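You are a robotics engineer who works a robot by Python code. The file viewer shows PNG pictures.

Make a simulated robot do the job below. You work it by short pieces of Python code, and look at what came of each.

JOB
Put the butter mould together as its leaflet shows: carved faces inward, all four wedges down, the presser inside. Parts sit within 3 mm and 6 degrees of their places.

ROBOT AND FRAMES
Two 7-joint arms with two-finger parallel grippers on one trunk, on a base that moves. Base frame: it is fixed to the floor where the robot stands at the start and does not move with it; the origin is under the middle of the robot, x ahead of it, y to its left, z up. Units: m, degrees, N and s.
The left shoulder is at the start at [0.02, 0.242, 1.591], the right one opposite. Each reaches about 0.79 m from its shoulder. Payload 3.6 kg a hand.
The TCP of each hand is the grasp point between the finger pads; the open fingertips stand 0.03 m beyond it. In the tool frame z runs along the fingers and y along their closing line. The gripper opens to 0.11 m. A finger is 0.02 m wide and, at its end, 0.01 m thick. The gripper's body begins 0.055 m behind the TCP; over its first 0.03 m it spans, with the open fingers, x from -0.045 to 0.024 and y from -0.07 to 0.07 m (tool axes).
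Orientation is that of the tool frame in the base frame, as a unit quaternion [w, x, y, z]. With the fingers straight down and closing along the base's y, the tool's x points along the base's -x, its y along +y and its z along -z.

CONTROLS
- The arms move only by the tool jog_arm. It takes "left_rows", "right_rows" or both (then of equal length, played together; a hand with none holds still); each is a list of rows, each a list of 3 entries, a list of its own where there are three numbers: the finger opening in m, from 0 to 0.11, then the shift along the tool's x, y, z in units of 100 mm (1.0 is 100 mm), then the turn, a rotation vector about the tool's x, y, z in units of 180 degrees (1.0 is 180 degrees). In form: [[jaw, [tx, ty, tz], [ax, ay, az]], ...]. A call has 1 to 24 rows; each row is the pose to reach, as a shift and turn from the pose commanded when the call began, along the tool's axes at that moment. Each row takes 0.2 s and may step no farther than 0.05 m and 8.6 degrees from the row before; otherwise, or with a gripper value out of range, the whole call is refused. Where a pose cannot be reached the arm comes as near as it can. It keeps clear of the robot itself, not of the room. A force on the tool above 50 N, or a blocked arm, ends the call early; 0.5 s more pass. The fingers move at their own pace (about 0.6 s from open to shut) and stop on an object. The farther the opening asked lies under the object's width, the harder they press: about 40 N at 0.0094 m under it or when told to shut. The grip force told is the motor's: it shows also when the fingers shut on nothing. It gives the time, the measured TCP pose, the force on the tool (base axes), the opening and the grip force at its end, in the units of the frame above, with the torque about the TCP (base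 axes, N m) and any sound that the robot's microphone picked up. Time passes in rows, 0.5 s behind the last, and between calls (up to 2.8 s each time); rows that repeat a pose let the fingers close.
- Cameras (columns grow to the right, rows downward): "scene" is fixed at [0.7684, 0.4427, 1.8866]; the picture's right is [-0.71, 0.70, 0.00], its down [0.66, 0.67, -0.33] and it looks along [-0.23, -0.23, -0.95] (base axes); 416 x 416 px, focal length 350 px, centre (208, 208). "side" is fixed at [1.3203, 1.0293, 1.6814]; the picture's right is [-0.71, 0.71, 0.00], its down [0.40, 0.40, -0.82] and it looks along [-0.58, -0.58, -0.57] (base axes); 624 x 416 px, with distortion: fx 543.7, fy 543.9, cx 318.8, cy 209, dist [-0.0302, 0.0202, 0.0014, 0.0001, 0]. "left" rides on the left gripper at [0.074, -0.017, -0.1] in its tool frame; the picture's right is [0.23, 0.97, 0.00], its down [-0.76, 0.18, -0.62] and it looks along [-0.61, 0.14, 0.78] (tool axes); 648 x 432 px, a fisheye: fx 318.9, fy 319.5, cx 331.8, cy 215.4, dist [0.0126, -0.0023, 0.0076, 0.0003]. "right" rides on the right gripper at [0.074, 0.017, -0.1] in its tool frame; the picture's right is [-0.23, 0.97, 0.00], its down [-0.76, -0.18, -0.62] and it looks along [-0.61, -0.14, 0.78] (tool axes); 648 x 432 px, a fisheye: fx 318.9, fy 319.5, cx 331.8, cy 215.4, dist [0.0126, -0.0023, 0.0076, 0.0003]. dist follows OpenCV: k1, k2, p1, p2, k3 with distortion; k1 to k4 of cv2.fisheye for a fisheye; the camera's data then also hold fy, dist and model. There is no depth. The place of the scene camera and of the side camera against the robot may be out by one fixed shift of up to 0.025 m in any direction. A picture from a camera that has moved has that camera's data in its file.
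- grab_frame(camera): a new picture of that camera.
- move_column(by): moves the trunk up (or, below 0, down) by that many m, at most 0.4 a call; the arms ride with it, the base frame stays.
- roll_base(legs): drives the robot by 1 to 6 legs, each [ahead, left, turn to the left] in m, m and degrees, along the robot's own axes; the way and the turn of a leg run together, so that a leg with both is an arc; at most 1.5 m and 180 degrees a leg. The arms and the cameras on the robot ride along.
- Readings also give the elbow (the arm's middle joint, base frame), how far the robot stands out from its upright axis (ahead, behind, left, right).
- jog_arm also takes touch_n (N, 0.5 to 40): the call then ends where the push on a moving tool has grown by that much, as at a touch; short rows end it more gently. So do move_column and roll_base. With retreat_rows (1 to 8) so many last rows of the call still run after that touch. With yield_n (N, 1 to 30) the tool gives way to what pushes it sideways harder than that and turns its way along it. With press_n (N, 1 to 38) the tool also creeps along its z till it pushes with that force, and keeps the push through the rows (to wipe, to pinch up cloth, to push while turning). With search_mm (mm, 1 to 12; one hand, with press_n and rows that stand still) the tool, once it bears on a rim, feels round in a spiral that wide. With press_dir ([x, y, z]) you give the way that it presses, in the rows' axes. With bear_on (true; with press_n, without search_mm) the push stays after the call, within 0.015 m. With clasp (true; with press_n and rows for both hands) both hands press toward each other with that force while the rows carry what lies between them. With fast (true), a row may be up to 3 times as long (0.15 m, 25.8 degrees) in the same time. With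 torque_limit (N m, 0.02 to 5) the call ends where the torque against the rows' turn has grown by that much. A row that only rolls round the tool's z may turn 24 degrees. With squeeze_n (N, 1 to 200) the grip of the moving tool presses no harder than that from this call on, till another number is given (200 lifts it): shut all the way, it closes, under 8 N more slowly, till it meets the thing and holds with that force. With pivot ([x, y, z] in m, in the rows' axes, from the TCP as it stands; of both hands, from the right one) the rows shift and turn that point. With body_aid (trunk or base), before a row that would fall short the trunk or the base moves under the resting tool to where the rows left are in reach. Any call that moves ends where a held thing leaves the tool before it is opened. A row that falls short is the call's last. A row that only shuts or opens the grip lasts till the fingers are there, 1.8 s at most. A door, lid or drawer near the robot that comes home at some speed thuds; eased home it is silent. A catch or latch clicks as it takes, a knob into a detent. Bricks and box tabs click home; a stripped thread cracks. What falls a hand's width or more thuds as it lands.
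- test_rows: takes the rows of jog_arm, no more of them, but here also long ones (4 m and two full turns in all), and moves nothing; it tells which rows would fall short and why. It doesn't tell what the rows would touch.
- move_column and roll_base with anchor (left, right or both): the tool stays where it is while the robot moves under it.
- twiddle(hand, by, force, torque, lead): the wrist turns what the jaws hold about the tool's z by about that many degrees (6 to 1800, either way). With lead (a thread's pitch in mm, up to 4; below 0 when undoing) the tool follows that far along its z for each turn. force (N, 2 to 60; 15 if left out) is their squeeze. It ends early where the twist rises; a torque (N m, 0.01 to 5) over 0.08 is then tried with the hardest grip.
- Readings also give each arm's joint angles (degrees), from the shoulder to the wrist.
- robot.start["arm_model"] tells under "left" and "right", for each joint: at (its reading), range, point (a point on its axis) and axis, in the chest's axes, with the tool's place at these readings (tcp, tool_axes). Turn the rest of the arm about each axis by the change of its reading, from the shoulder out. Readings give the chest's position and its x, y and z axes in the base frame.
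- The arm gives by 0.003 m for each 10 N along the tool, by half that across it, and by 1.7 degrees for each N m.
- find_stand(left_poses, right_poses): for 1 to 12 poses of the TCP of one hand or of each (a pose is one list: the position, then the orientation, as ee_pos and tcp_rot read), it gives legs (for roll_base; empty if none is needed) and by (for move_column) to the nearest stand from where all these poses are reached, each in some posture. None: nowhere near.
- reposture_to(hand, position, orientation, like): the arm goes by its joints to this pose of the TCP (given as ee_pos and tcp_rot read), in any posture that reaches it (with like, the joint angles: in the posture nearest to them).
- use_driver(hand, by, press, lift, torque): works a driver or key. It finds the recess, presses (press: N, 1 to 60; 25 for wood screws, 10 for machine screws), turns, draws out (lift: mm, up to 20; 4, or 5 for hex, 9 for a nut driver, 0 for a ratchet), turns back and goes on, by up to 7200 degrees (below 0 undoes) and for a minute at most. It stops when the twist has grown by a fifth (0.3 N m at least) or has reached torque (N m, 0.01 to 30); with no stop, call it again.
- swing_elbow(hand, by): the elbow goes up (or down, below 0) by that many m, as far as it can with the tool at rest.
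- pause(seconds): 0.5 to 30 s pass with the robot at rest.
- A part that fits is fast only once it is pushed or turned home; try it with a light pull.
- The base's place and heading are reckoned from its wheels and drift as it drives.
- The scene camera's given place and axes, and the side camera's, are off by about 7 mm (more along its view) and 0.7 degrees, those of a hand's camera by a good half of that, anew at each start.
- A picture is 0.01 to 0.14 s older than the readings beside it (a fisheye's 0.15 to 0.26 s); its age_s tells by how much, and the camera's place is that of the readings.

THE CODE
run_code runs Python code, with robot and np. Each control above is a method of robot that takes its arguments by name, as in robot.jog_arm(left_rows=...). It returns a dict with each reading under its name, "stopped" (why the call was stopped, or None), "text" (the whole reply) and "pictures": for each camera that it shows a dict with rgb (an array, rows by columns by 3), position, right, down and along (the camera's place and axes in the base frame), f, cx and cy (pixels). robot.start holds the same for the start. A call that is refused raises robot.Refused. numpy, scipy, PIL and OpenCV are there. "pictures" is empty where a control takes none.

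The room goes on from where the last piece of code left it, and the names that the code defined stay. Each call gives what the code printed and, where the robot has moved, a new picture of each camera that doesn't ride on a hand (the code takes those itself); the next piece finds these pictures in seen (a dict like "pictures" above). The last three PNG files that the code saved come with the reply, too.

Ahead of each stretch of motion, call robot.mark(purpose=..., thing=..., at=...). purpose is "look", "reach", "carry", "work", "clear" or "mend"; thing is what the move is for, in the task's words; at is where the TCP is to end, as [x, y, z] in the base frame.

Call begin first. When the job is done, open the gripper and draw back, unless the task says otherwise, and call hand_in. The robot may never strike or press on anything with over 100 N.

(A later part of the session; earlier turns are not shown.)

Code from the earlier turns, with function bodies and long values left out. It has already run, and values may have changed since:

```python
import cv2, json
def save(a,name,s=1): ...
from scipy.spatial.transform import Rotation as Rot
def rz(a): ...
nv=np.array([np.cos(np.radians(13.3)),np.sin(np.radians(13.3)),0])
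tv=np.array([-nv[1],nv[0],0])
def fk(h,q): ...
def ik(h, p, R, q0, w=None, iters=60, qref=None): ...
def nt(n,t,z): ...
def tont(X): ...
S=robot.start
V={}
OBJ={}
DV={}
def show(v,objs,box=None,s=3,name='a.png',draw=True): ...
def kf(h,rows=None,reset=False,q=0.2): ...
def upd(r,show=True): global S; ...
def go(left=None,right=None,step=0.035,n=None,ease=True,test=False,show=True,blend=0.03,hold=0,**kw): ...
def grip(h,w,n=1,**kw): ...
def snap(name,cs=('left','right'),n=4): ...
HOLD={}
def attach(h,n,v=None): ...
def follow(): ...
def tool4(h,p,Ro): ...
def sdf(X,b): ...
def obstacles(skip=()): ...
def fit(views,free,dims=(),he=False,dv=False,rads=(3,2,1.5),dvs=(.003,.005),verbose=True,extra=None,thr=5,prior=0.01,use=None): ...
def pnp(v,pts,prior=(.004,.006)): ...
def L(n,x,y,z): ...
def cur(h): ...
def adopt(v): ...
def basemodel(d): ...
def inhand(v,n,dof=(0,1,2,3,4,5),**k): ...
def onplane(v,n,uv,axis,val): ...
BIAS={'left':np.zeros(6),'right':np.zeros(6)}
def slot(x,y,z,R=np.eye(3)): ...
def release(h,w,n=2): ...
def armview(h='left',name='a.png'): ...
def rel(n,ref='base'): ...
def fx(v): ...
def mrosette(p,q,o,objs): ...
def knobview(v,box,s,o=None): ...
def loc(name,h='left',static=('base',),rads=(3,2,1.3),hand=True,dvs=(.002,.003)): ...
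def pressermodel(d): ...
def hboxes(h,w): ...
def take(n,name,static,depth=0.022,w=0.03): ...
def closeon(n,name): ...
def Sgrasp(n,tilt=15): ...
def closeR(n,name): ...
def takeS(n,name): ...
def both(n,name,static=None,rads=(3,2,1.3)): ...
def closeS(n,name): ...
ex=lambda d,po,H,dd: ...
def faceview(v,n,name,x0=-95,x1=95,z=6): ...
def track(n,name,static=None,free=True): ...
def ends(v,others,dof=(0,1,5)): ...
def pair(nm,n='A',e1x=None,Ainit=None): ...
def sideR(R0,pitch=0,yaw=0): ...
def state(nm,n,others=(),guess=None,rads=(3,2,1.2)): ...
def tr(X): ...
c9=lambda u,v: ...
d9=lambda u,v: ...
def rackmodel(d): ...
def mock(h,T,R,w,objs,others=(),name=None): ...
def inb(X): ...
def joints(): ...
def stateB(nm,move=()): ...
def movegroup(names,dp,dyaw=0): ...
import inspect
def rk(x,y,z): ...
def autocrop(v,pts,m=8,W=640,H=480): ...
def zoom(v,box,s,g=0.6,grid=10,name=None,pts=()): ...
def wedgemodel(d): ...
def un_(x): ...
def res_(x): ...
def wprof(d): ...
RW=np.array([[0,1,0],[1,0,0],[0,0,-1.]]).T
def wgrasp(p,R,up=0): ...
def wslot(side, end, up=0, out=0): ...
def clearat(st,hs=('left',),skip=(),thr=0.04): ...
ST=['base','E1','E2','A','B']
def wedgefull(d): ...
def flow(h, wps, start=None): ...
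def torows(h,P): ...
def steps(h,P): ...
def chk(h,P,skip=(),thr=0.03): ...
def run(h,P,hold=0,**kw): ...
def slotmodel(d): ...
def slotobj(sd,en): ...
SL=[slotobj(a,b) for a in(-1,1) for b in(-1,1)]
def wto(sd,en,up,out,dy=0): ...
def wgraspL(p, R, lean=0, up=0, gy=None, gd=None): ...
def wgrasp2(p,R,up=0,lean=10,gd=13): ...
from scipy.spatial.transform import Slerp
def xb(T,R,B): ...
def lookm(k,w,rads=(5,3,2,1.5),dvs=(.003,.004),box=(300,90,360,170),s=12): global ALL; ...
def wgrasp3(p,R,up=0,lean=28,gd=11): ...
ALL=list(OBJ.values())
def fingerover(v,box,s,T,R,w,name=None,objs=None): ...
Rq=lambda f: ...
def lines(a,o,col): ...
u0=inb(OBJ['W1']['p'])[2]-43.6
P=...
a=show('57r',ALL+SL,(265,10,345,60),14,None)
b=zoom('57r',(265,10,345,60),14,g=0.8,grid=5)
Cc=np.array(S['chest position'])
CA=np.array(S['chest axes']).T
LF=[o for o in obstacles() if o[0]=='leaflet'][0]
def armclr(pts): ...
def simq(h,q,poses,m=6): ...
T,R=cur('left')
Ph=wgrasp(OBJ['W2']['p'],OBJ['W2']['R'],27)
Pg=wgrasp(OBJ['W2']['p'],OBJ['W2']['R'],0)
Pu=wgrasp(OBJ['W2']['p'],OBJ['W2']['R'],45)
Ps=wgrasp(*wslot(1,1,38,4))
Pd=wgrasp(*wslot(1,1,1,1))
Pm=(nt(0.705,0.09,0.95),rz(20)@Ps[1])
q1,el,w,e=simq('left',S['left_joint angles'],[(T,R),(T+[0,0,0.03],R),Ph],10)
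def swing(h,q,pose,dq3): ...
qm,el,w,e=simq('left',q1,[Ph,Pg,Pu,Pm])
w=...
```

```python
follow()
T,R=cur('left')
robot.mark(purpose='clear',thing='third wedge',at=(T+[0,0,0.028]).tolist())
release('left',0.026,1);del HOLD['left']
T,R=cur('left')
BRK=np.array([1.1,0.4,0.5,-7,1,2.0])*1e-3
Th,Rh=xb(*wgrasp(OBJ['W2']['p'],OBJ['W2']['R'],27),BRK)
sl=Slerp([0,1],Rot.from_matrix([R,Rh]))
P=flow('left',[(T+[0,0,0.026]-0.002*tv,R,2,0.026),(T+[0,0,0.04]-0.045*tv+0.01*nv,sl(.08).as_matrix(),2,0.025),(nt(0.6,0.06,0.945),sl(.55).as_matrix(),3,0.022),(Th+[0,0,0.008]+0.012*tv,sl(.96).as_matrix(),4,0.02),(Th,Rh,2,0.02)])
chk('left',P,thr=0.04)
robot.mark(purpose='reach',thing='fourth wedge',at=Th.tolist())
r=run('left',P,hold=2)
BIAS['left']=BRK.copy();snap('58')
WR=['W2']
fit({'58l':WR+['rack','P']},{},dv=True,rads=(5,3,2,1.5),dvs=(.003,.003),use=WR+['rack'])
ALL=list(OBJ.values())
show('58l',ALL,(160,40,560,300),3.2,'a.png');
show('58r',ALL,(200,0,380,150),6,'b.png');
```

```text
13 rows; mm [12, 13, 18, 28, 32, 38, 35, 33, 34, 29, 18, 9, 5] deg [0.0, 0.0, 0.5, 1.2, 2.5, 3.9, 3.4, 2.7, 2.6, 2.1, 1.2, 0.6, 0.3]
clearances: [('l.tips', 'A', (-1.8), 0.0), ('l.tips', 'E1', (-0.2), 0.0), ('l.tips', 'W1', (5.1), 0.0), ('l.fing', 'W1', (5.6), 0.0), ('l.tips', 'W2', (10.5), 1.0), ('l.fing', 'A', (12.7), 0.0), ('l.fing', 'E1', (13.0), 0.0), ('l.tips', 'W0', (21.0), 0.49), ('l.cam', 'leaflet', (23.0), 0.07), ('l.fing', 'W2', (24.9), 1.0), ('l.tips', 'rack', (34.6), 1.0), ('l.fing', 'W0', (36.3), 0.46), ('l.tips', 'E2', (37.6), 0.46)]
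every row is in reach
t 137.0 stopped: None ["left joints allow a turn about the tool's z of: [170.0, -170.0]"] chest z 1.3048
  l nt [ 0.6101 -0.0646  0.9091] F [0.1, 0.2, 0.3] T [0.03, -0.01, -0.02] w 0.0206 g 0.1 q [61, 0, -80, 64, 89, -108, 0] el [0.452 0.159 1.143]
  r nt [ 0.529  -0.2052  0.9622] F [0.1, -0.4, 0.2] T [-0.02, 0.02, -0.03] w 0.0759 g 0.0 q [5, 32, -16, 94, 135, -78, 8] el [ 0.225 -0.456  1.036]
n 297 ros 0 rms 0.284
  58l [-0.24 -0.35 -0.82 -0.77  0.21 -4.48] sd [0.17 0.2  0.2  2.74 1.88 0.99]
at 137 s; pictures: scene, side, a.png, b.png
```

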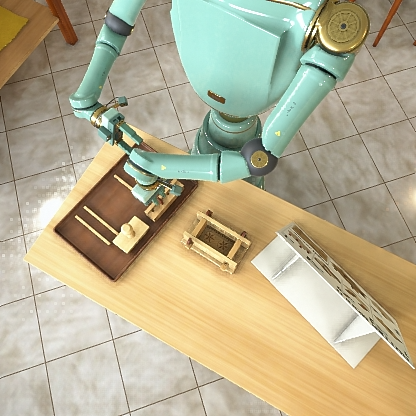

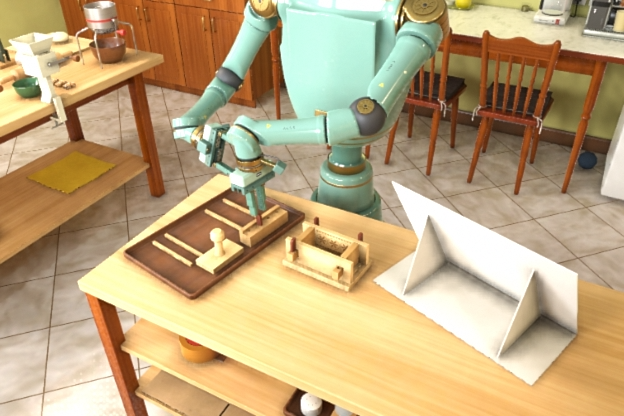

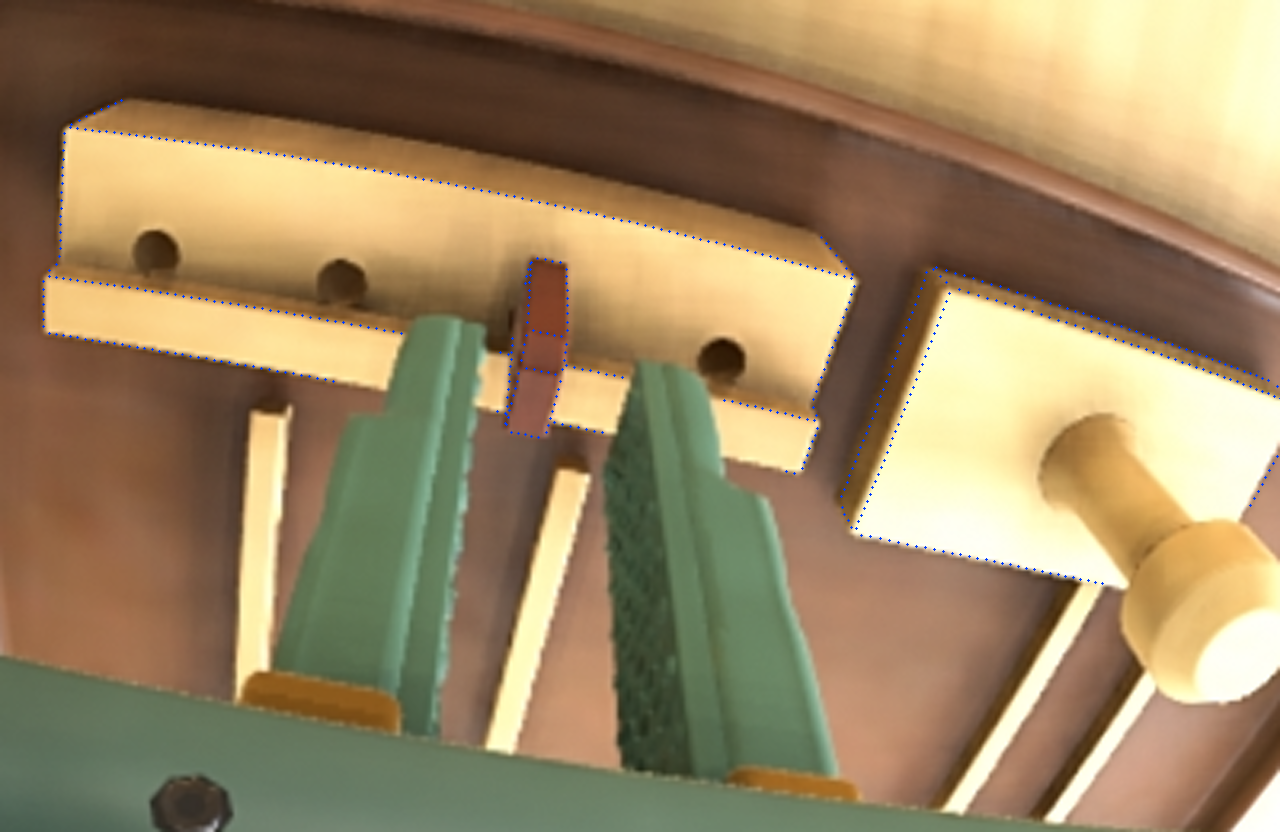

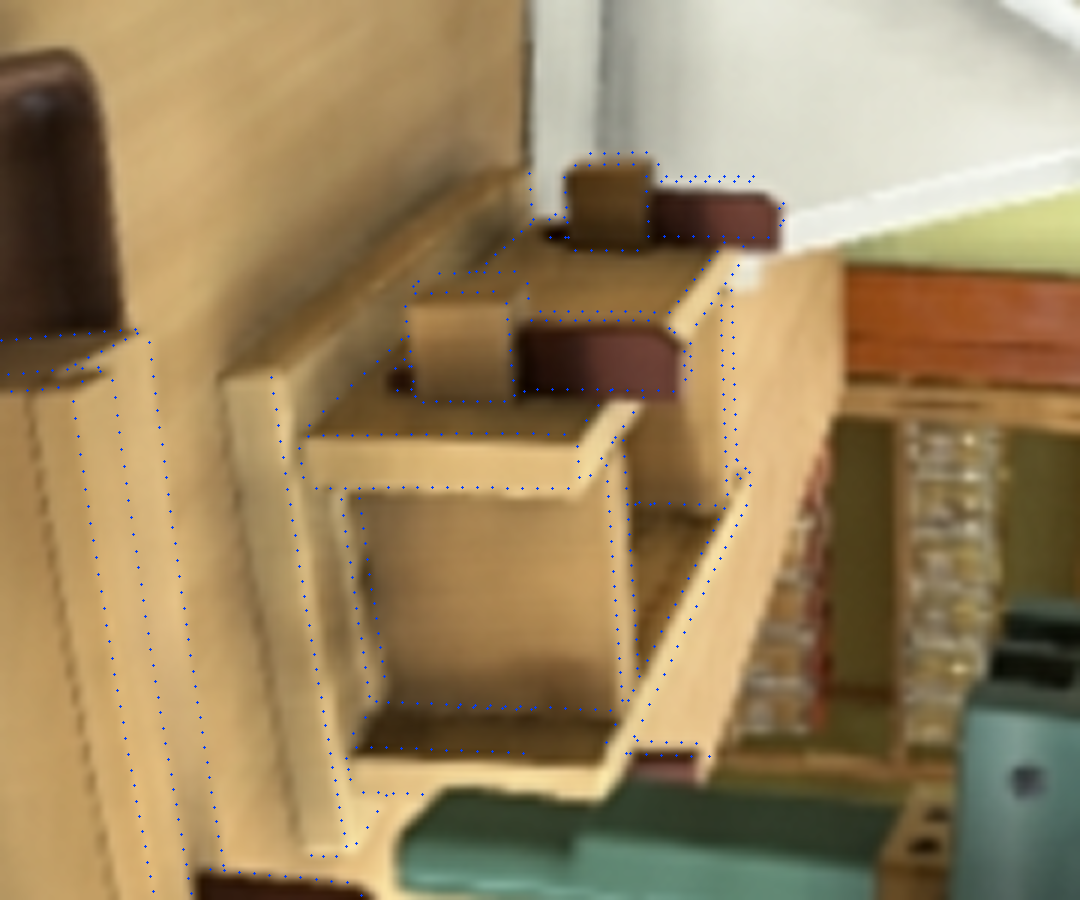

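```python
a=zoom('57r',(228,15,345,145),5.5,g=0.8);b=zoom('58r',(228,15,345,145),5.5,g=0.8)
save(np.hstack([a,b]),'a.png')
def shiftof(v0,v1,box):
    x0,y0,x1,y1=box;A=cv2.cvtColor(V[v0]['rgb'],cv2.COLOR_RGB2GRAY).astype(np.float32);B=cv2.cvtColor(V[v1]['rgb'],cv2.COLOR_RGB2GRAY).astype(np.float32)
    M=np.array([[1,0,x0],[0,1,y0]],np.float32)
    try: c,M=cv2.findTransformECC(A[y0:y1,x0:x1],B,M,cv2.MOTION_TRANSLATION,(3,100,1e-6),None,1)
    except Exception as e: return None
    return (M[:,2]-[x0,y0]).round(2),round(c,3)
for nme,box in[('rack end',(170,50,228,75)),('base corner',(232,55,250,72)),('A end bottom',(246,66,262,86)),('A end top',(288,66,302,86)),('tenon E2',(264,42,288,56)),('tenon E1',(290,21,308,32)),('W0 top',(304,49,318,68)),('B bottom',(256,112,275,130))]:
    print(nme,[shiftof('49r',v,box) for v in('52r','55r','56r','57r','58r')])
```

```text
rack end [(array([-0.05,  0.1 ]), 0.999), (array([-0.15,  0.05]), 0.998), (array([-0.02, -0.07]), 0.998), (array([-0.09, -0.  ]), 0.996), (array([-0.17,  0.2 ]), 0.998)]
base corner [(array([-0.07,  0.16]), 0.995), (array([0.08, 0.01]), 0.994), (array([ 0.11, -0.03]), 0.996), (array([ 0.02, -0.09]), 0.996), (array([0.05, 0.01]), 0.992)]
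A end bottom [(array([-0.14, -0.08]), 0.984), (array([ 0.15, -0.52]), 0.988), (array([ 0.09, -0.58]), 0.989), (array([ 0.  , -0.54]), 0.983), (array([0.22, 0.61]), 0.96)]
A end top [(array([0.97, 0.32]), 0.982), (array([ 0.25, -0.44]), 0.991), (array([ 0.36, -0.5 ]), 0.992), (array([ 0.29, -0.68]), 0.993), (array([0.61, 1.83]), 0.976)]
tenon E2 [(array([1.64, 0.03]), 0.875), (array([ 0.11, -0.52]), 0.93), (array([ 0.23, -0.5 ]), 0.926), (array([ 0.21, -0.46]), 0.918), (array([0.16, 1.46]), 0.895)]
tenon E1 [(array([0.01, 0.01]), 0.998), (array([0.07, 0.01]), 0.998), (array([ 0.1 , -0.08]), 0.998), (array([ 0.09, -0.67]), 0.983), (array([0.16, 1.52]), 0.986)]
W0 top [(array([0.98, 0.34]), 0.972), (array([ 0.2 , -0.33]), 0.974), (array([ 0.32, -0.35]), 0.975), (array([ 0.38, -0.69]), 0.962), (array([0.04, 1.92]), 0.989)]
B bottom [(array([ 0.08, -0.56]), 0.973), (array([ 0.41, -0.71]), 0.954), (array([ 0.49, -0.78]), 0.947), (array([ 0.32, -0.75]), 0.95), (array([0.3, 0.6]), 0.958)]
at 137 s; pictures: a.png
```

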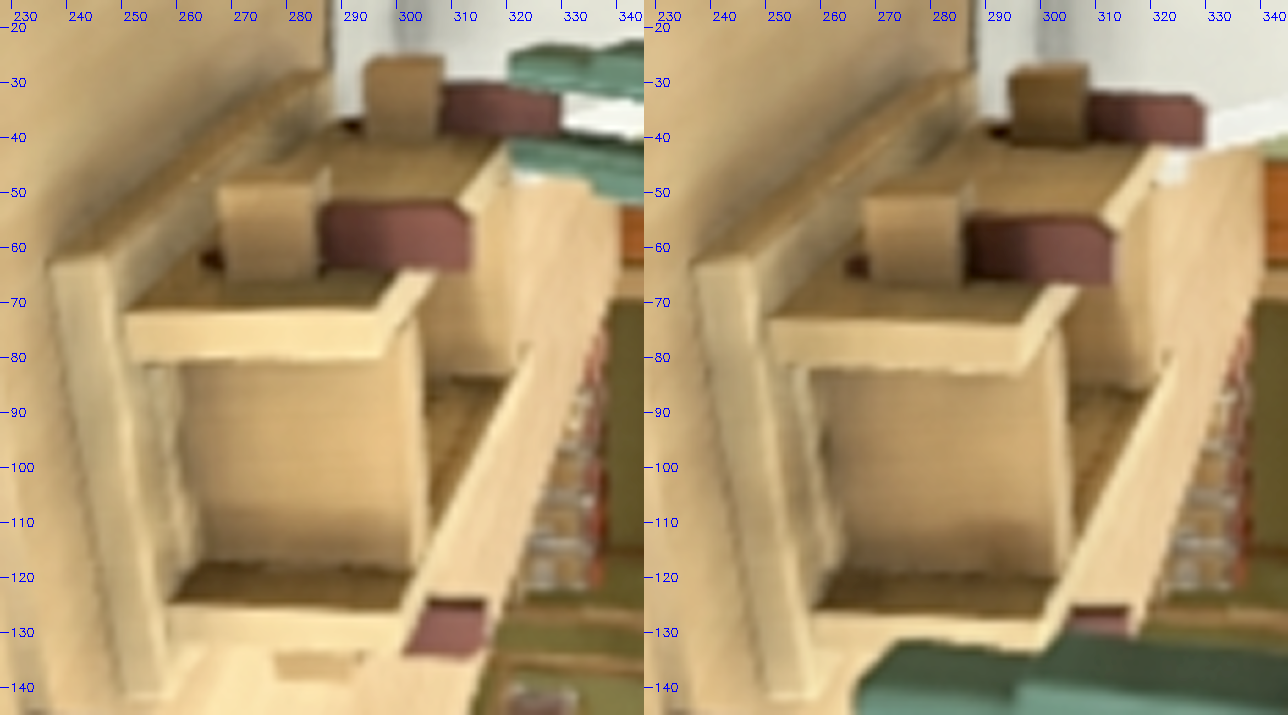

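```python
adopt('58l')
Cc=np.array(S['chest position']);CA=np.array(S['chest axes']).T
Ph=cur('left')
for d in(0,-15,-25,-35,-45):
    q2,el2=swing('left',S['left_joint angles'],Ph,d);q3,el3,w,e=simq('left',q2,[Ph,Pg,Pu,Pm,Ps,Pd]);print('at rack',d,q2.round(),el2,'->',q3.round(),el3,w,round(e,4))
```

```text
bias left [ 0.9  0.  -0.3 -7.8  1.2 -2.5]
at rack 0 [  62.    1.  -80.   65.   89. -107.   -0.] [0.456 0.163 1.143] -> [  59.   33.  -68.   68.   92.  -97. -120.] [0.419 0.337 1.156] [14. 76. 94.] 0.0
at rack -15 [ 68.   1. -91.  65.  96. -99.  -0.] [0.471 0.165 1.169] -> [  63.   35.  -75.   68.   95.  -92. -121.] [0.425 0.341 1.17 ] [ 19.  76. 101.] 0.0
at rack -25 [ 72.   1. -97.  65. 100. -94.  -1.] [0.478 0.164 1.185] -> [  65.   35.  -80.   68.   97.  -90. -121.] [0.429 0.343 1.178] [ 22.  76. 106.] 0.0
at rack -35 [  74.    1. -100.   65.  101.  -92.   -1.] [0.48  0.163 1.192] -> [  66.   35.  -81.   68.   98.  -89. -121.] [0.429 0.343 1.181] [ 23.  76. 107.] 0.0
at rack -45 [  74.    1. -101.   65.  102.  -91.   -2.] [0.481 0.162 1.195] -> [  66.   35.  -81.   68.   98.  -89. -121.] [0.43  0.343 1.181] [ 23.  76. 108.] 0.0
at 137 s; pictures: none, as the robot has not moved
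```

```python
def swingz(h,q,pose,dz):
    q=np.array(q,float);p=CA.T@(pose[0]-Cc);R=CA.T@pose[1];z0=(CA@fk(h,q)[2][3])[2]
    for i in range(300):
        t,Rt,pts,axs=fk(h,q)
        if (CA@pts[3])[2]-z0>=dz: break
        J=np.r_[np.cross(axs,t-pts).T,0.2*axs.T];nl=np.linalg.svd(J)[2][-1];nl*=-np.sign(nl[2])
        e=np.r_[p-t,0.2*cv2.Rodrigues(R@Rt.T)[0].ravel()]
        q=q+nl*0.7+np.degrees(np.linalg.pinv(J)@e)
    return q,tont(Cc+CA@pts[3]).round(3)
for dz in(0.05,0.08,0.11):
    q2,el2=swingz('left',S['left_joint angles'],Ph,dz);q3,el3,w,e=simq('left',q2,[Ph,Pg,Pu,Pm,Ps,Pd]);print('at rack',dz,q2.round(),el2,'->',q3.round(),el3,w,round(e,4))
```

```text
at rack 0.05 [  74.    1. -100.   65.  101.  -92.   -1.] [0.48  0.163 1.192] -> [  66.   35.  -81.   68.   98.  -89. -121.] [0.429 0.343 1.181] [ 23.  76. 107.] 0.0
at rack 0.08 [  80.   -1. -112.   65.  108.  -82.   -4.] [0.489 0.154 1.222] -> [  68.   35.  -84.   68.   99.  -87. -121.] [0.432 0.344 1.187] [ 26.  76. 112.] 0.0
at rack 0.11 [  87.   -5. -124.   65.  117.  -72.   -7.] [0.494 0.138 1.251] -> [  68.   35.  -86.   68.  100.  -86. -121.] [0.434 0.344 1.19 ] [ 27.  76. 114.] 0.0
at 137 s; pictures: none, as the robot has not moved
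```

```python
Tg,Rg=wgrasp(OBJ['W2']['p'],OBJ['W2']['R'])
robot.mark(purpose='reach',thing='fourth wedge',at=Tg.tolist())
r=go(left=[(Tg,Rg,0.016)],n=3,show=False)
r=grip('left',0.0,1)
snap('59')
fit({'59l':WR+['rack']},{},dv=True,rads=(3,2,1.5),dvs=(.002,.003),use=['rack'])
adopt('59l');attach('left','W2','59l')
n_,p_,R_=HOLD['left'];HOLD['left']=(n_,np.array([p_[0],-0.18e-3,p_[2]]),RW.T.copy());follow()
a=show('59l',ALL,(300,110,360,190),9,None);b=zoom('59l',(300,110,360,190),9,g=0.7);save(np.hstack([a,b]),'a.png')
OBJ['W2']['k']='wedgef'
T,R=cur('left')
BF=np.array([1.4,0.7,1.8,-3.5,-7,1.0])*1e-3
Tm,Rm=xb(*wto(1,1,42,14,-55),BF)
P=flow('left',[(T-R[:,2]*0.036,R,3),(T+[0,0,0.055]+0.025*tv+0.018*nv,rz(-14)@R,3),(nt(0.70,0.075,0.952),rz(14)@Rm,8),(Tm,Rm,4)])
chk('left',P,thr=0.04)
print(simq('left',S['left_joint angles'],[cur('left')]+[p[:2] for p in P],2))
```

```text
t 138.8 stopped: None ["left joints allow a turn about the tool's z of: [170.0, -170.0]"] chest z 1.3048
  l nt [ 0.6093 -0.0614  0.8863] F [-0.7, 0.8, 1.1] T [0.03, -0.04, 0.0] w 0.0056 g 40.4 q [59, 0, -80, 61, 85, -104, -3] el [0.448 0.154 1.131]
  r nt [ 0.5289 -0.2051  0.9623] F [0.9, 0.2, 0.3] T [0.02, 0.03, -0.01] w 0.0759 g 0.1 q [5, 32, -16, 94, 135, -78, 8] el [ 0.225 -0.456  1.036]
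n 263 ros 0 rms 0.248
  59l [ 0.42  0.29  0.21 -0.81  0.81  0.9 ] sd [0.23 0.14 0.15 2.7  2.51 1.19]
bias left [ 1.3  0.3 -0.1 -8.6  2.  -1.6]
in hand [-1.256e+01  1.000e-02  4.874e+01] [179.98   0.21  89.96]
18 rows; mm [10, 14, 11, 9, 14, 14, 13, 15, 16, 17, 17, 17, 17, 17, 22, 26, 24, 14] deg [0.0, 0.0, 0.0, 2.4, 5.5, 6.0, 6.1, 7.1, 7.8, 8.1, 7.9, 7.4, 6.5, 5.3, 4.5, 4.2, 3.3, 1.9]
clearances: [('l.held', 'rack', (-7.2), 0.0), ('l.held', 'table', (3.8), 0.0), ('l.held', 'W3', (7.3), 0.86), ('l.tips', 'rack', (10.7), 0.0), ('l.held', 'B', (13.6), 1.0), ('l.held', 'E2', (13.9), 0.9), ('l.fing', 'rack', (26.5), 0.0), ('l.tips', 'W3', (31.3), 0.84)]
every row is in reach
(array([  62.93177868,   27.30196869,  -67.07058588,   67.84612141,
         95.95773901, -105.24996293, -111.68021032]), array([0.442, 0.307, 1.166]), array([ 53., 132.,  93.]), np.float64(3.661214321586251e-09))
at 139 s; pictures: scene, side, a.png
```

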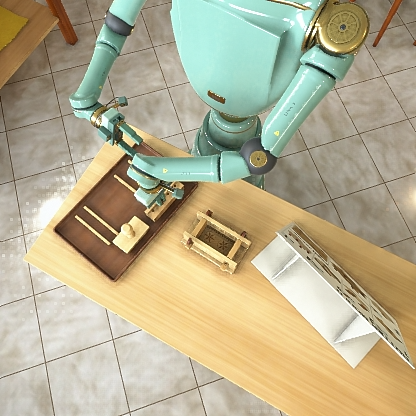

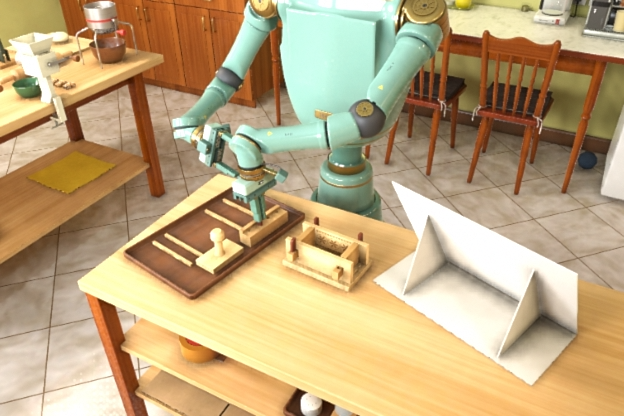

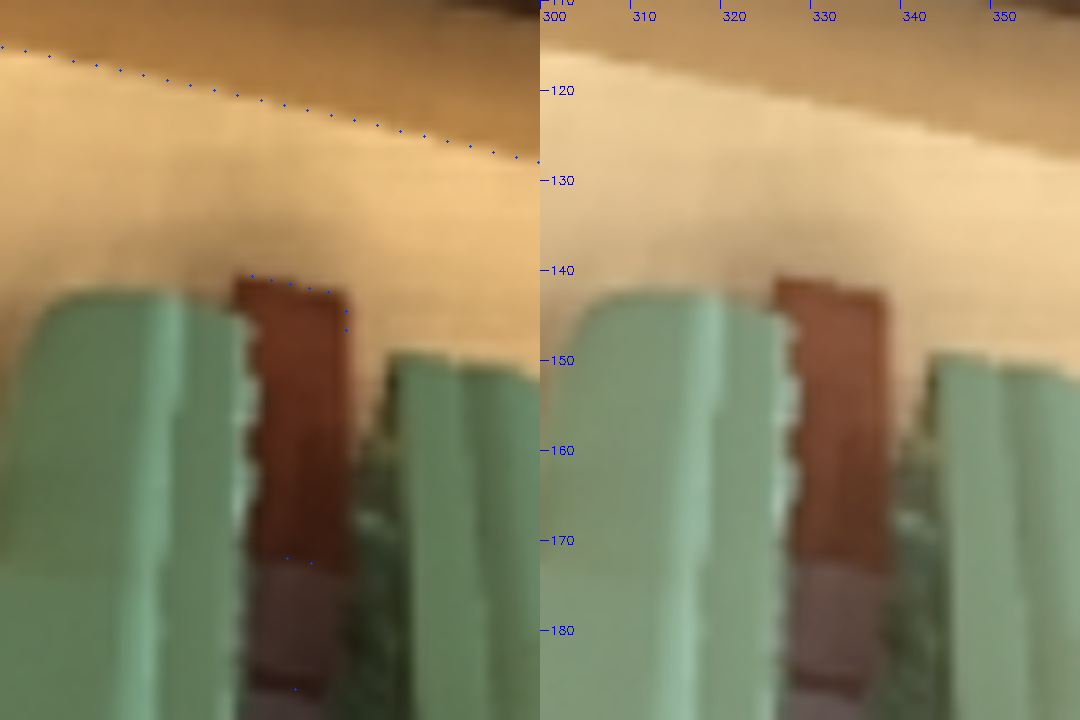

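```python
Tm,Rm=xb(*wto(1,1,42,22,-52),BF)
P=flow('left',[(T-R[:,2]*0.036,R,3),(T+[0,0,0.055]+0.025*tv+0.02*nv,rz(-14)@R,3),(nt(0.712,0.075,0.952),rz(14)@Rm,8),(Tm,Rm,4)])
chk('left',P,thr=0.04)
robot.mark(purpose='carry',thing='fourth wedge',at=wto(1,1,0,0.6)[0].tolist())
r=run('left',P,hold=2)
BIAS['left']=BF.copy();follow();snap('60')
ALL=list(OBJ.values())
show('60l',ALL+SL,(170,60,500,310),3.9,'a.png');
show('60r',ALL,(200,0,380,170),6,'b.png');
```

```text
18 rows; mm [10, 14, 11, 10, 15, 15, 14, 16, 17, 18, 18, 18, 18, 18, 22, 27, 25, 14] deg [0.0, 0.0, 0.0, 2.4, 5.5, 6.0, 6.1, 7.1, 7.8, 8.1, 7.9, 7.4, 6.5, 5.3, 4.5, 4.2, 3.3, 1.9]
clearances: [('l.held', 'rack', (-7.2), 0.0), ('l.held', 'table', (3.8), 0.0), ('l.tips', 'rack', (10.7), 0.0), ('l.held', 'E2', (18.5), 0.88), ('l.held', 'W3', (19.0), 0.86), ('l.held', 'B', (21.6), 1.0), ('l.fing', 'rack', (26.5), 0.0), ('l.tips', 'W3', (37.1), 0.81)]
every row is in reach
t 143.0 stopped: None ["left joints allow a turn about the tool's z of: [60.0, -280.0]"] chest z 1.3048
  l nt [0.6974 0.1639 0.9494] F [0.2, -1.3, -0.7] T [-0.01, -0.01, 0.05] w 0.0056 g 39.6 q [63, 26, -64, 65, 95, -107, -113] el [0.444 0.298 1.166]
  r nt [ 0.529  -0.2052  0.9622] F [-0.4, 0.3, -0.4] T [-0.01, 0.02, 0.02] w 0.0759 g 0.2 q [5, 32, -16, 94, 135, -78, 8] el [ 0.225 -0.456  1.036]
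at 143 s; pictures: scene, side, a.png, b.png
```

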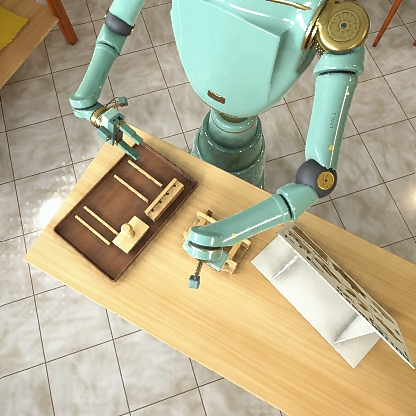

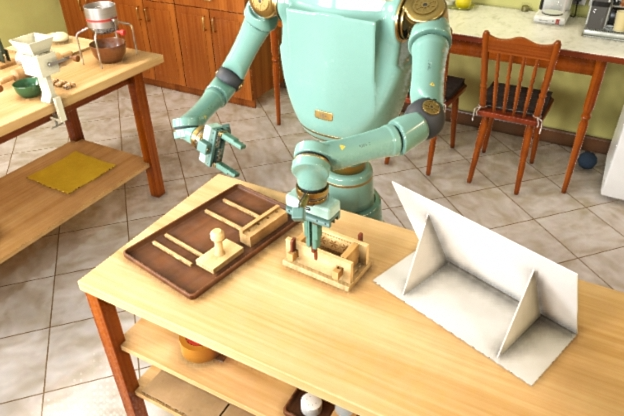

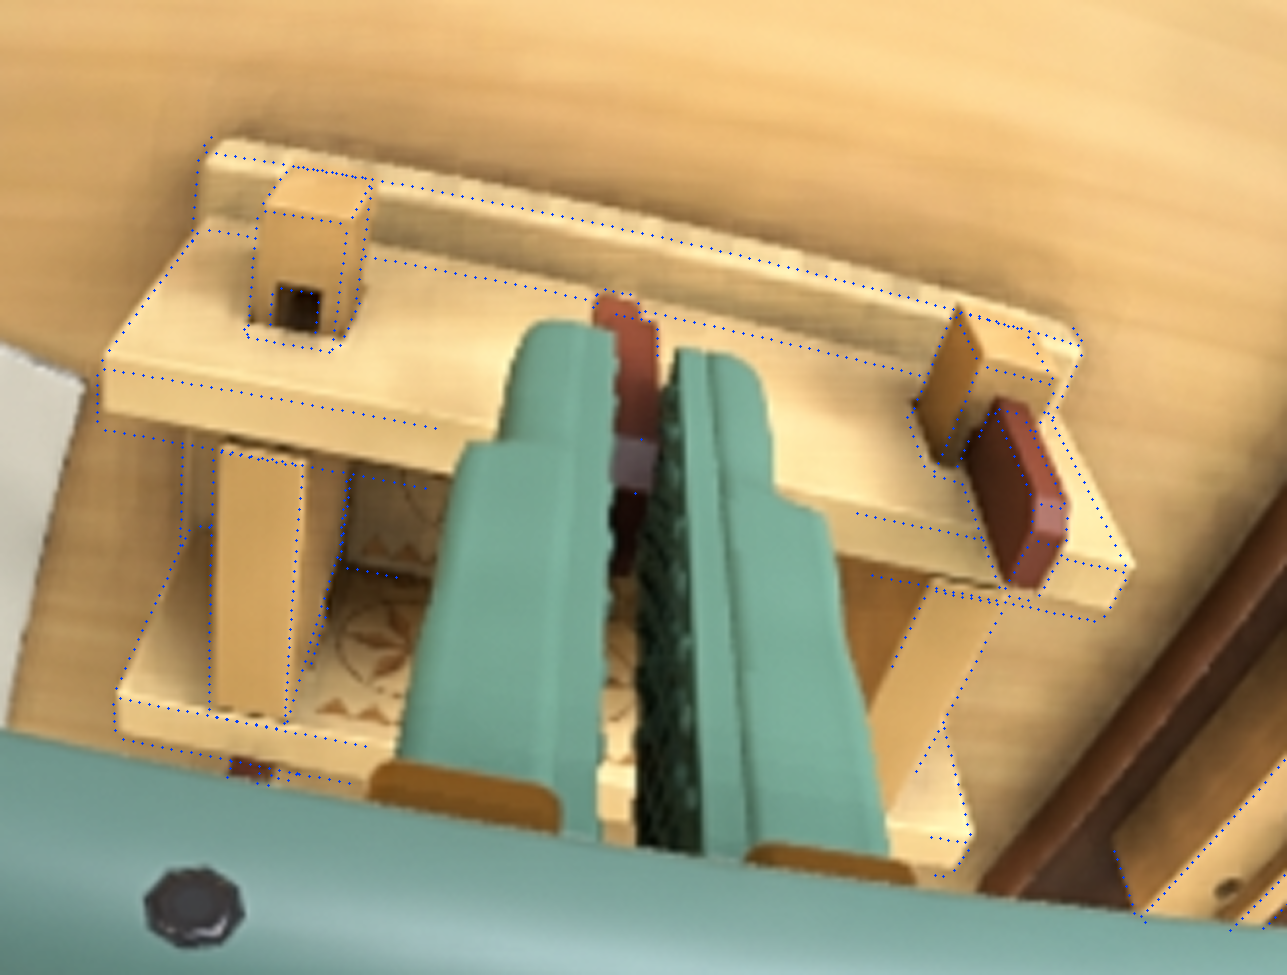

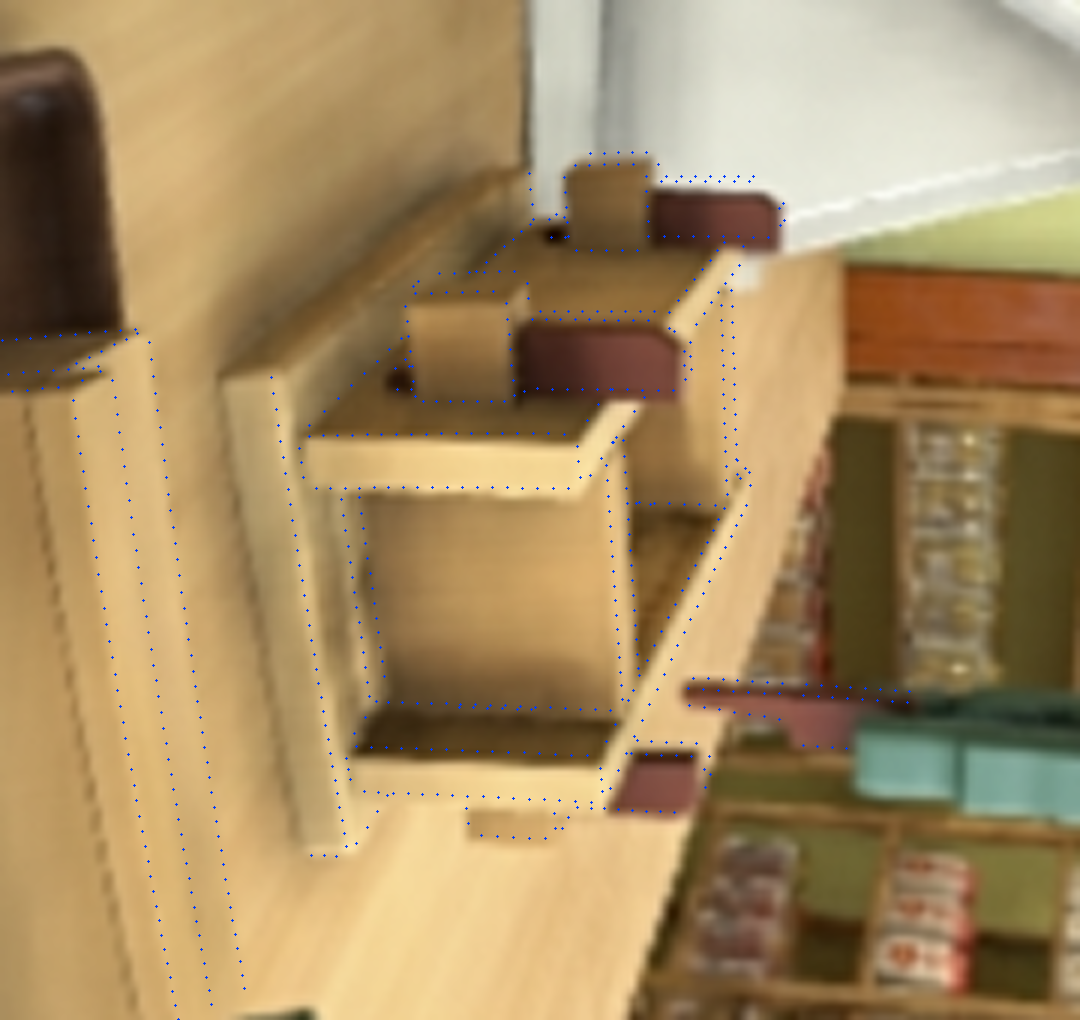

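```python
bakO={k:dict(v) for k,v in OBJ.items()}
PL=['W0','W1','W3']
# seed with the measured shift
for n in ['E1','E2','A','B']+PL: OBJ[n]['p']=OBJ[n]['p']+OBJ['base']['R'][:,0]*0.0017
DV['60r']=np.zeros(6)
vs={'60l':ST+PL+['W2'],'60r':ST+PL+['W2','rack']}
fit({'60l':vs['60l']},{},dv=True,rads=(4,3,2),dvs=(.003,.004),use=ST+PL)
fit(vs,{n:range(6) for n in ['E1','E2','A','B']+PL},dv=['60l'],rads=(2.5,2,1.5),dvs=(.003,.004),use=ST+PL,prior=0.006)
for n in ['E1','E2','A','B']+PL: rel(n)
def corners(n):
    if n in 'AB':
        o=OBJ[n];out=[]
        for sx in(-1,1):
            for sy in(-1,1): out.append(inb(L(n,sx*63,sy*30,0)))
        print(n,sorted([tuple(map(float,c)) for c in out],key=lambda c:(round(c[1]/50),c[2])))
corners('A');corners('B')
adopt('60l');follow()
ALL=list(OBJ.values())
show('60l',ALL,(170,60,500,310),3.9,'a.png');
show('60r',ALL,(225,10,345,160),7,'b.png');
```

```text
n 630 ros 0 rms 0.415
  60l [ 0.07  0.84  1.08 -2.97  0.36 -0.23] sd [0.24 0.33 0.24 2.35 2.19 1.59]
n 946 ros 0 rms 0.32
  E1 nt [0.6197 0.2166 0.8454] rpy [90.25  0.11 13.36] sd [0.41 0.3  0.46 3.99 4.79 3.25]
  E2 nt [0.6204 0.09   0.8454] rpy [9.005e+01 4.000e-02 1.321e+01] sd [0.23 0.41 0.23 5.09 3.87 4.17]
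  A nt [0.5814 0.1528 0.8452] rpy [9.0670e+01 6.0000e-02 1.0338e+02] sd [0.22 0.35 0.27 3.47 4.99 2.67]
  B nt [0.6593 0.1534 0.845 ] rpy [ 8.996e+01 -8.000e-02 -7.689e+01] sd [0.16 0.32 0.24 3.01 3.38 2.34]
  W0 nt [0.5756 0.0889 0.8565] rpy [  0.31   0.27 103.23] sd [0.54 5.48 1.45 6.   5.81 6.  ]
  W1 nt [0.5753 0.2168 0.8562] rpy [-2.0000e-02  6.0000e-02  1.0332e+02] sd [0.46 0.52 0.91 5.97 5.93 5.97]
  W3 nt [0.6666 0.0905 0.8586] rpy [  0.68  -0.4  -76.91] sd [0.38 0.65 0.74 5.41 5.35 5.71]
  60l [ 0.75  0.45  1.22 -0.17  0.03  0.68] sd [0.34 0.53 0.36 2.66 2.62 2.14]
E1 in base [ 1.88 63.27 32.29] [90.25  0.11  0.15]
E2 in base [  2.86 -63.35  32.36] [ 9.005e+01  4.000e-02 -0.000e+00]
A in base [-36.29  -0.59  32.13] [9.067e+01 6.000e-02 9.017e+01]
B in base [41.63  0.12 31.9 ] [ 8.996e+01 -8.000e-02 -9.010e+01]
W0 in base [-41.98 -64.52  43.39] [ 0.31  0.27 90.02]
W1 in base [-42.45  63.44  43.1 ] [-2.000e-02  6.000e-02  9.011e+01]
W3 in base [ 49.   -62.74  45.5 ] [  0.68  -0.4  -90.13]
A [(-36.45, -63.62, 2.2), (-35.75, -63.56, 62.19), (-36.82, 62.38, 2.06), (-36.12, 62.44, 62.06)]
B [(41.5, -62.92, 1.98), (41.54, -62.84, 61.98), (41.71, 63.08, 1.81), (41.76, 63.16, 61.81)]
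bias left [ 2.1  1.2  3.  -3.7 -7.   1.7]
at 143 s; pictures: a.png, b.png
```

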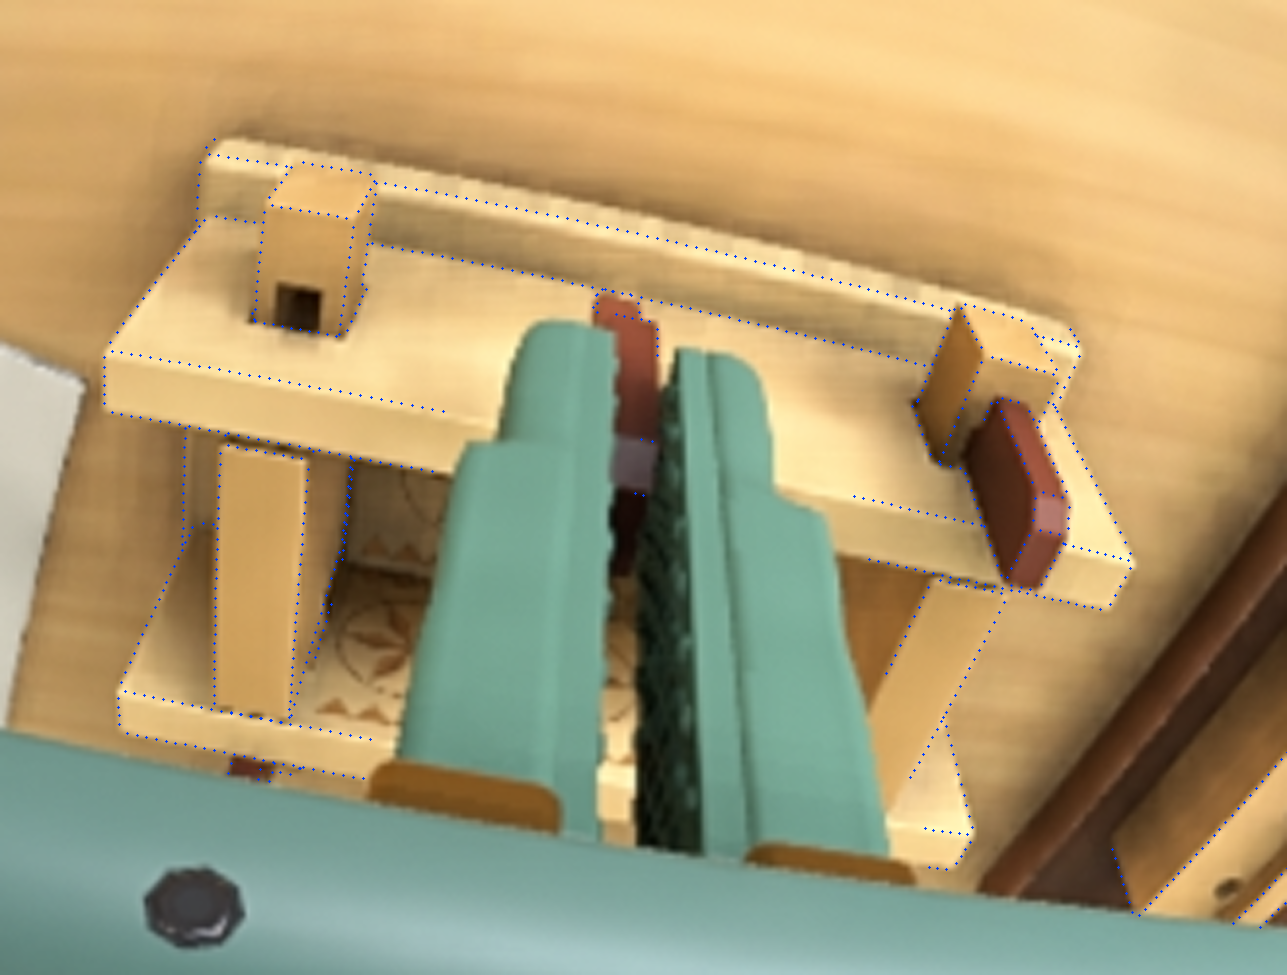

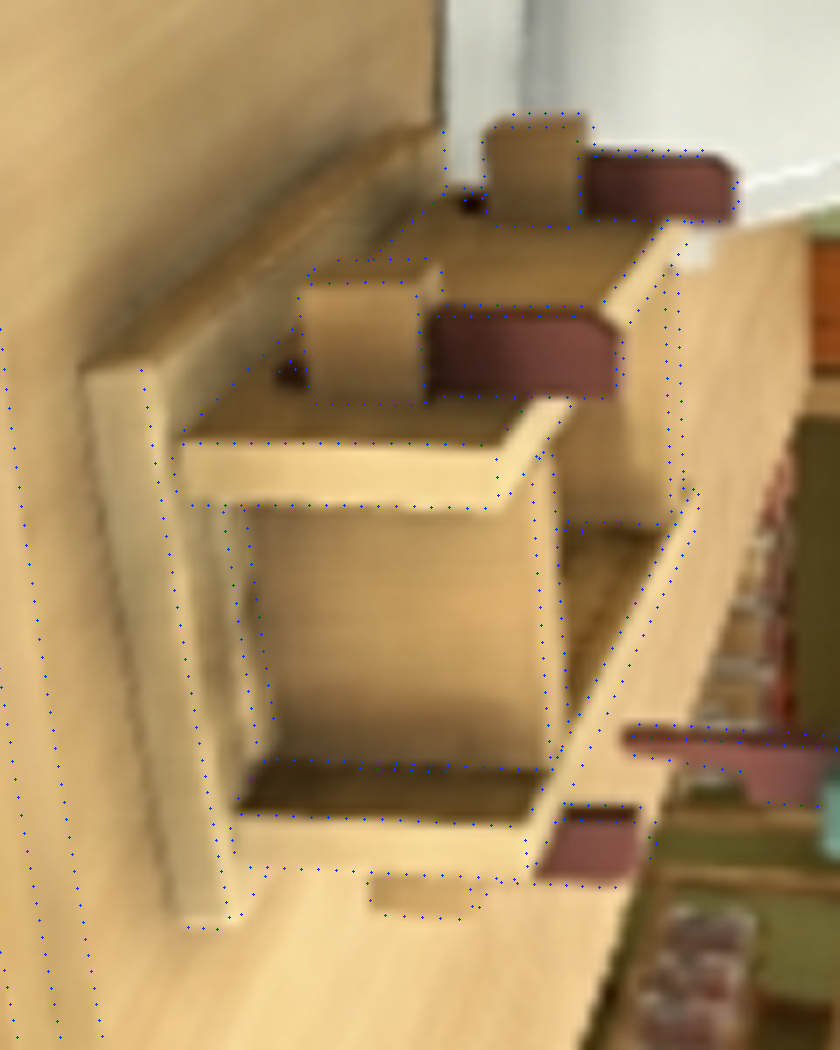

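```python
Cc=np.array(S['chest position']);CA=np.array(S['chest axes']).T
T0,R0=cur('left')
robot.mark(purpose='carry',thing='fourth wedge (elbow up to clear the leaflet)',at=T0.tolist())
r=upd(robot.swing_elbow(hand='left',by=0.075));kf('left');follow();rel('W2')
def wat(x,y,z): return tool4('left',*slot(x,y,z,rz(-90)))
Ps=wto(1,1,38,4);Pd=wto(1,1,1,1)
Cc=np.array(S['chest position']);CA=np.array(S['chest axes']).T
print(simq('left',S['left_joint angles'],[cur('left'),wat(44,0,56),Ps,Pd]))
```

```text
t 144.3 stopped: None [] chest z 1.3082
  l nt [0.6974 0.1639 0.9497] F [0.6, -0.6, 0.2] T [0.01, -0.04, 0.02] w 0.0056 g 39.9 q [82, 28, -103, 65, 112, -83, -118] el [0.472 0.303 1.241]
  r nt [ 0.5289 -0.2051  0.9623] F [-0.2, 0.0, -0.6] T [0.0, -0.05, -0.02] w 0.0759 g 0.1 q [5, 32, -16, 94, 135, -78, 8] el [ 0.23  -0.456  1.035]
W2 in base [68.43 11.51 89.84] [ 1.000e-02 -1.700e-01 -8.982e+01]
(array([  77.05721877,   34.24293863, -102.99870404,   66.45170553,
        107.05387437,  -75.83046351, -124.56739198]), array([0.448, 0.338, 1.223]), array([ 41.,  78., 138.]), np.float64(4.4839535591233024e-09))
at 144 s; pictures: scene, side
```

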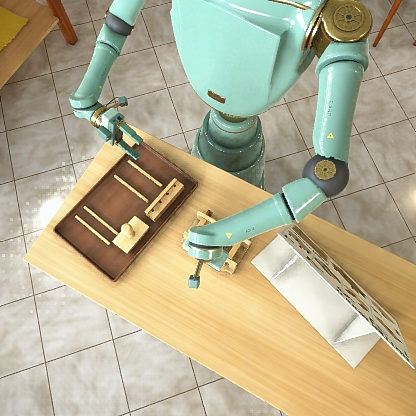

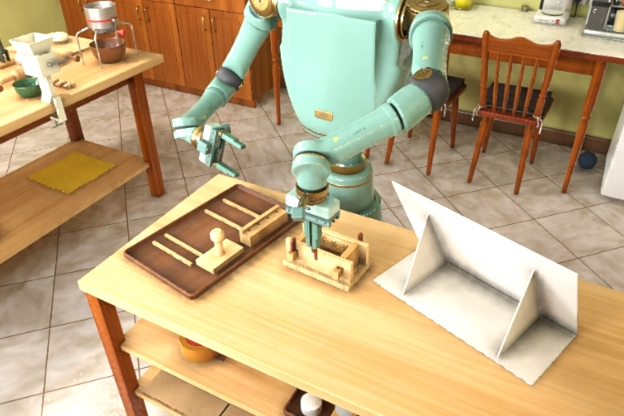

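```python
robot.mark(purpose='mend',thing='far side of the mould (shifted 3 mm)',at=wat(43.5,0,56)[0].tolist())
P=flow('left',[wat(57,3,62)+(2,),wat(50,0,56)+(2,),wat(43.5,0,56)+(3,)])
steps('left',P)
r=run('left',P,hold=2)
follow();snap('61');rel('W2')
for nme,box in[('rack end',(170,50,228,75)),('base corner',(232,55,250,72)),('A end bottom',(246,66,262,86)),('A end top',(288,66,302,86)),('tenon E2',(264,42,288,56)),('tenon E1',(290,21,308,32)),('W0 top',(304,49,318,68)),('B bottom',(256,112,275,130))]:
    print(nme,[shiftof('49r',v,box) for v in('60r','61r')])
ALL=list(OBJ.values())
show('61l',ALL,(150,60,520,330),3.5,'a.png');
show('61r',ALL,(225,10,345,160),7,'b.png');
```

```text
7 rows; mm [15, 15, 6, 3, 2, 2, 1] deg [0.1, 0.1, 0.0, 0.0, 0.0, 0.0, 0.0]
t 146.2 stopped: None ["left joints allow a turn about the tool's z of: [60.0, -300.0]"] chest z 1.3081
  l nt [0.6714 0.1535 0.9147] F [1.8, 0.2, 1.2] T [0.03, -0.16, 0.04] w 0.0056 g 40.2 q [78, 29, -104, 71, 106, -78, -114] el [0.459 0.314 1.222]
  r nt [ 0.5291 -0.2051  0.9622] F [-0.1, -0.9, -0.3] T [-0.03, 0.03, 0.01] w 0.0759 g 0.2 q [5, 32, -16, 94, 135, -78, 8] el [ 0.23  -0.456  1.035]
W2 in base [43.32  0.76 55.91] [ 1.40e-01 -8.00e-02 -8.99e+01]
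rack end [(array([-0.48,  0.3 ]), 0.996), (array([-0.29, -0.21]), 0.996)]
base corner [(array([-0.08,  0.06]), 0.991), (array([-0.25, -1.33]), 0.986)]
A end bottom [(array([-0.04,  0.7 ]), 0.982), (array([-0.1 , -2.45]), 0.978)]
A end top [(array([0.5 , 1.97]), 0.987), (array([ 0.16, -2.53]), 0.99)]
tenon E2 [(array([0.25, 1.63]), 0.885), (array([ 0.17, -2.78]), 0.9)]
tenon E1 [(array([-0.01,  1.19]), 0.996), (array([ 0.14, -2.47]), 0.992)]
W0 top [(array([0.12, 1.89]), 0.98), (array([ 0.24, -2.47]), 0.986)]
B bottom [(array([0.21, 0.69]), 0.955), (array([ 0.35, -3.36]), 0.945)]
at 146 s; pictures: scene, side, a.png, b.png
```

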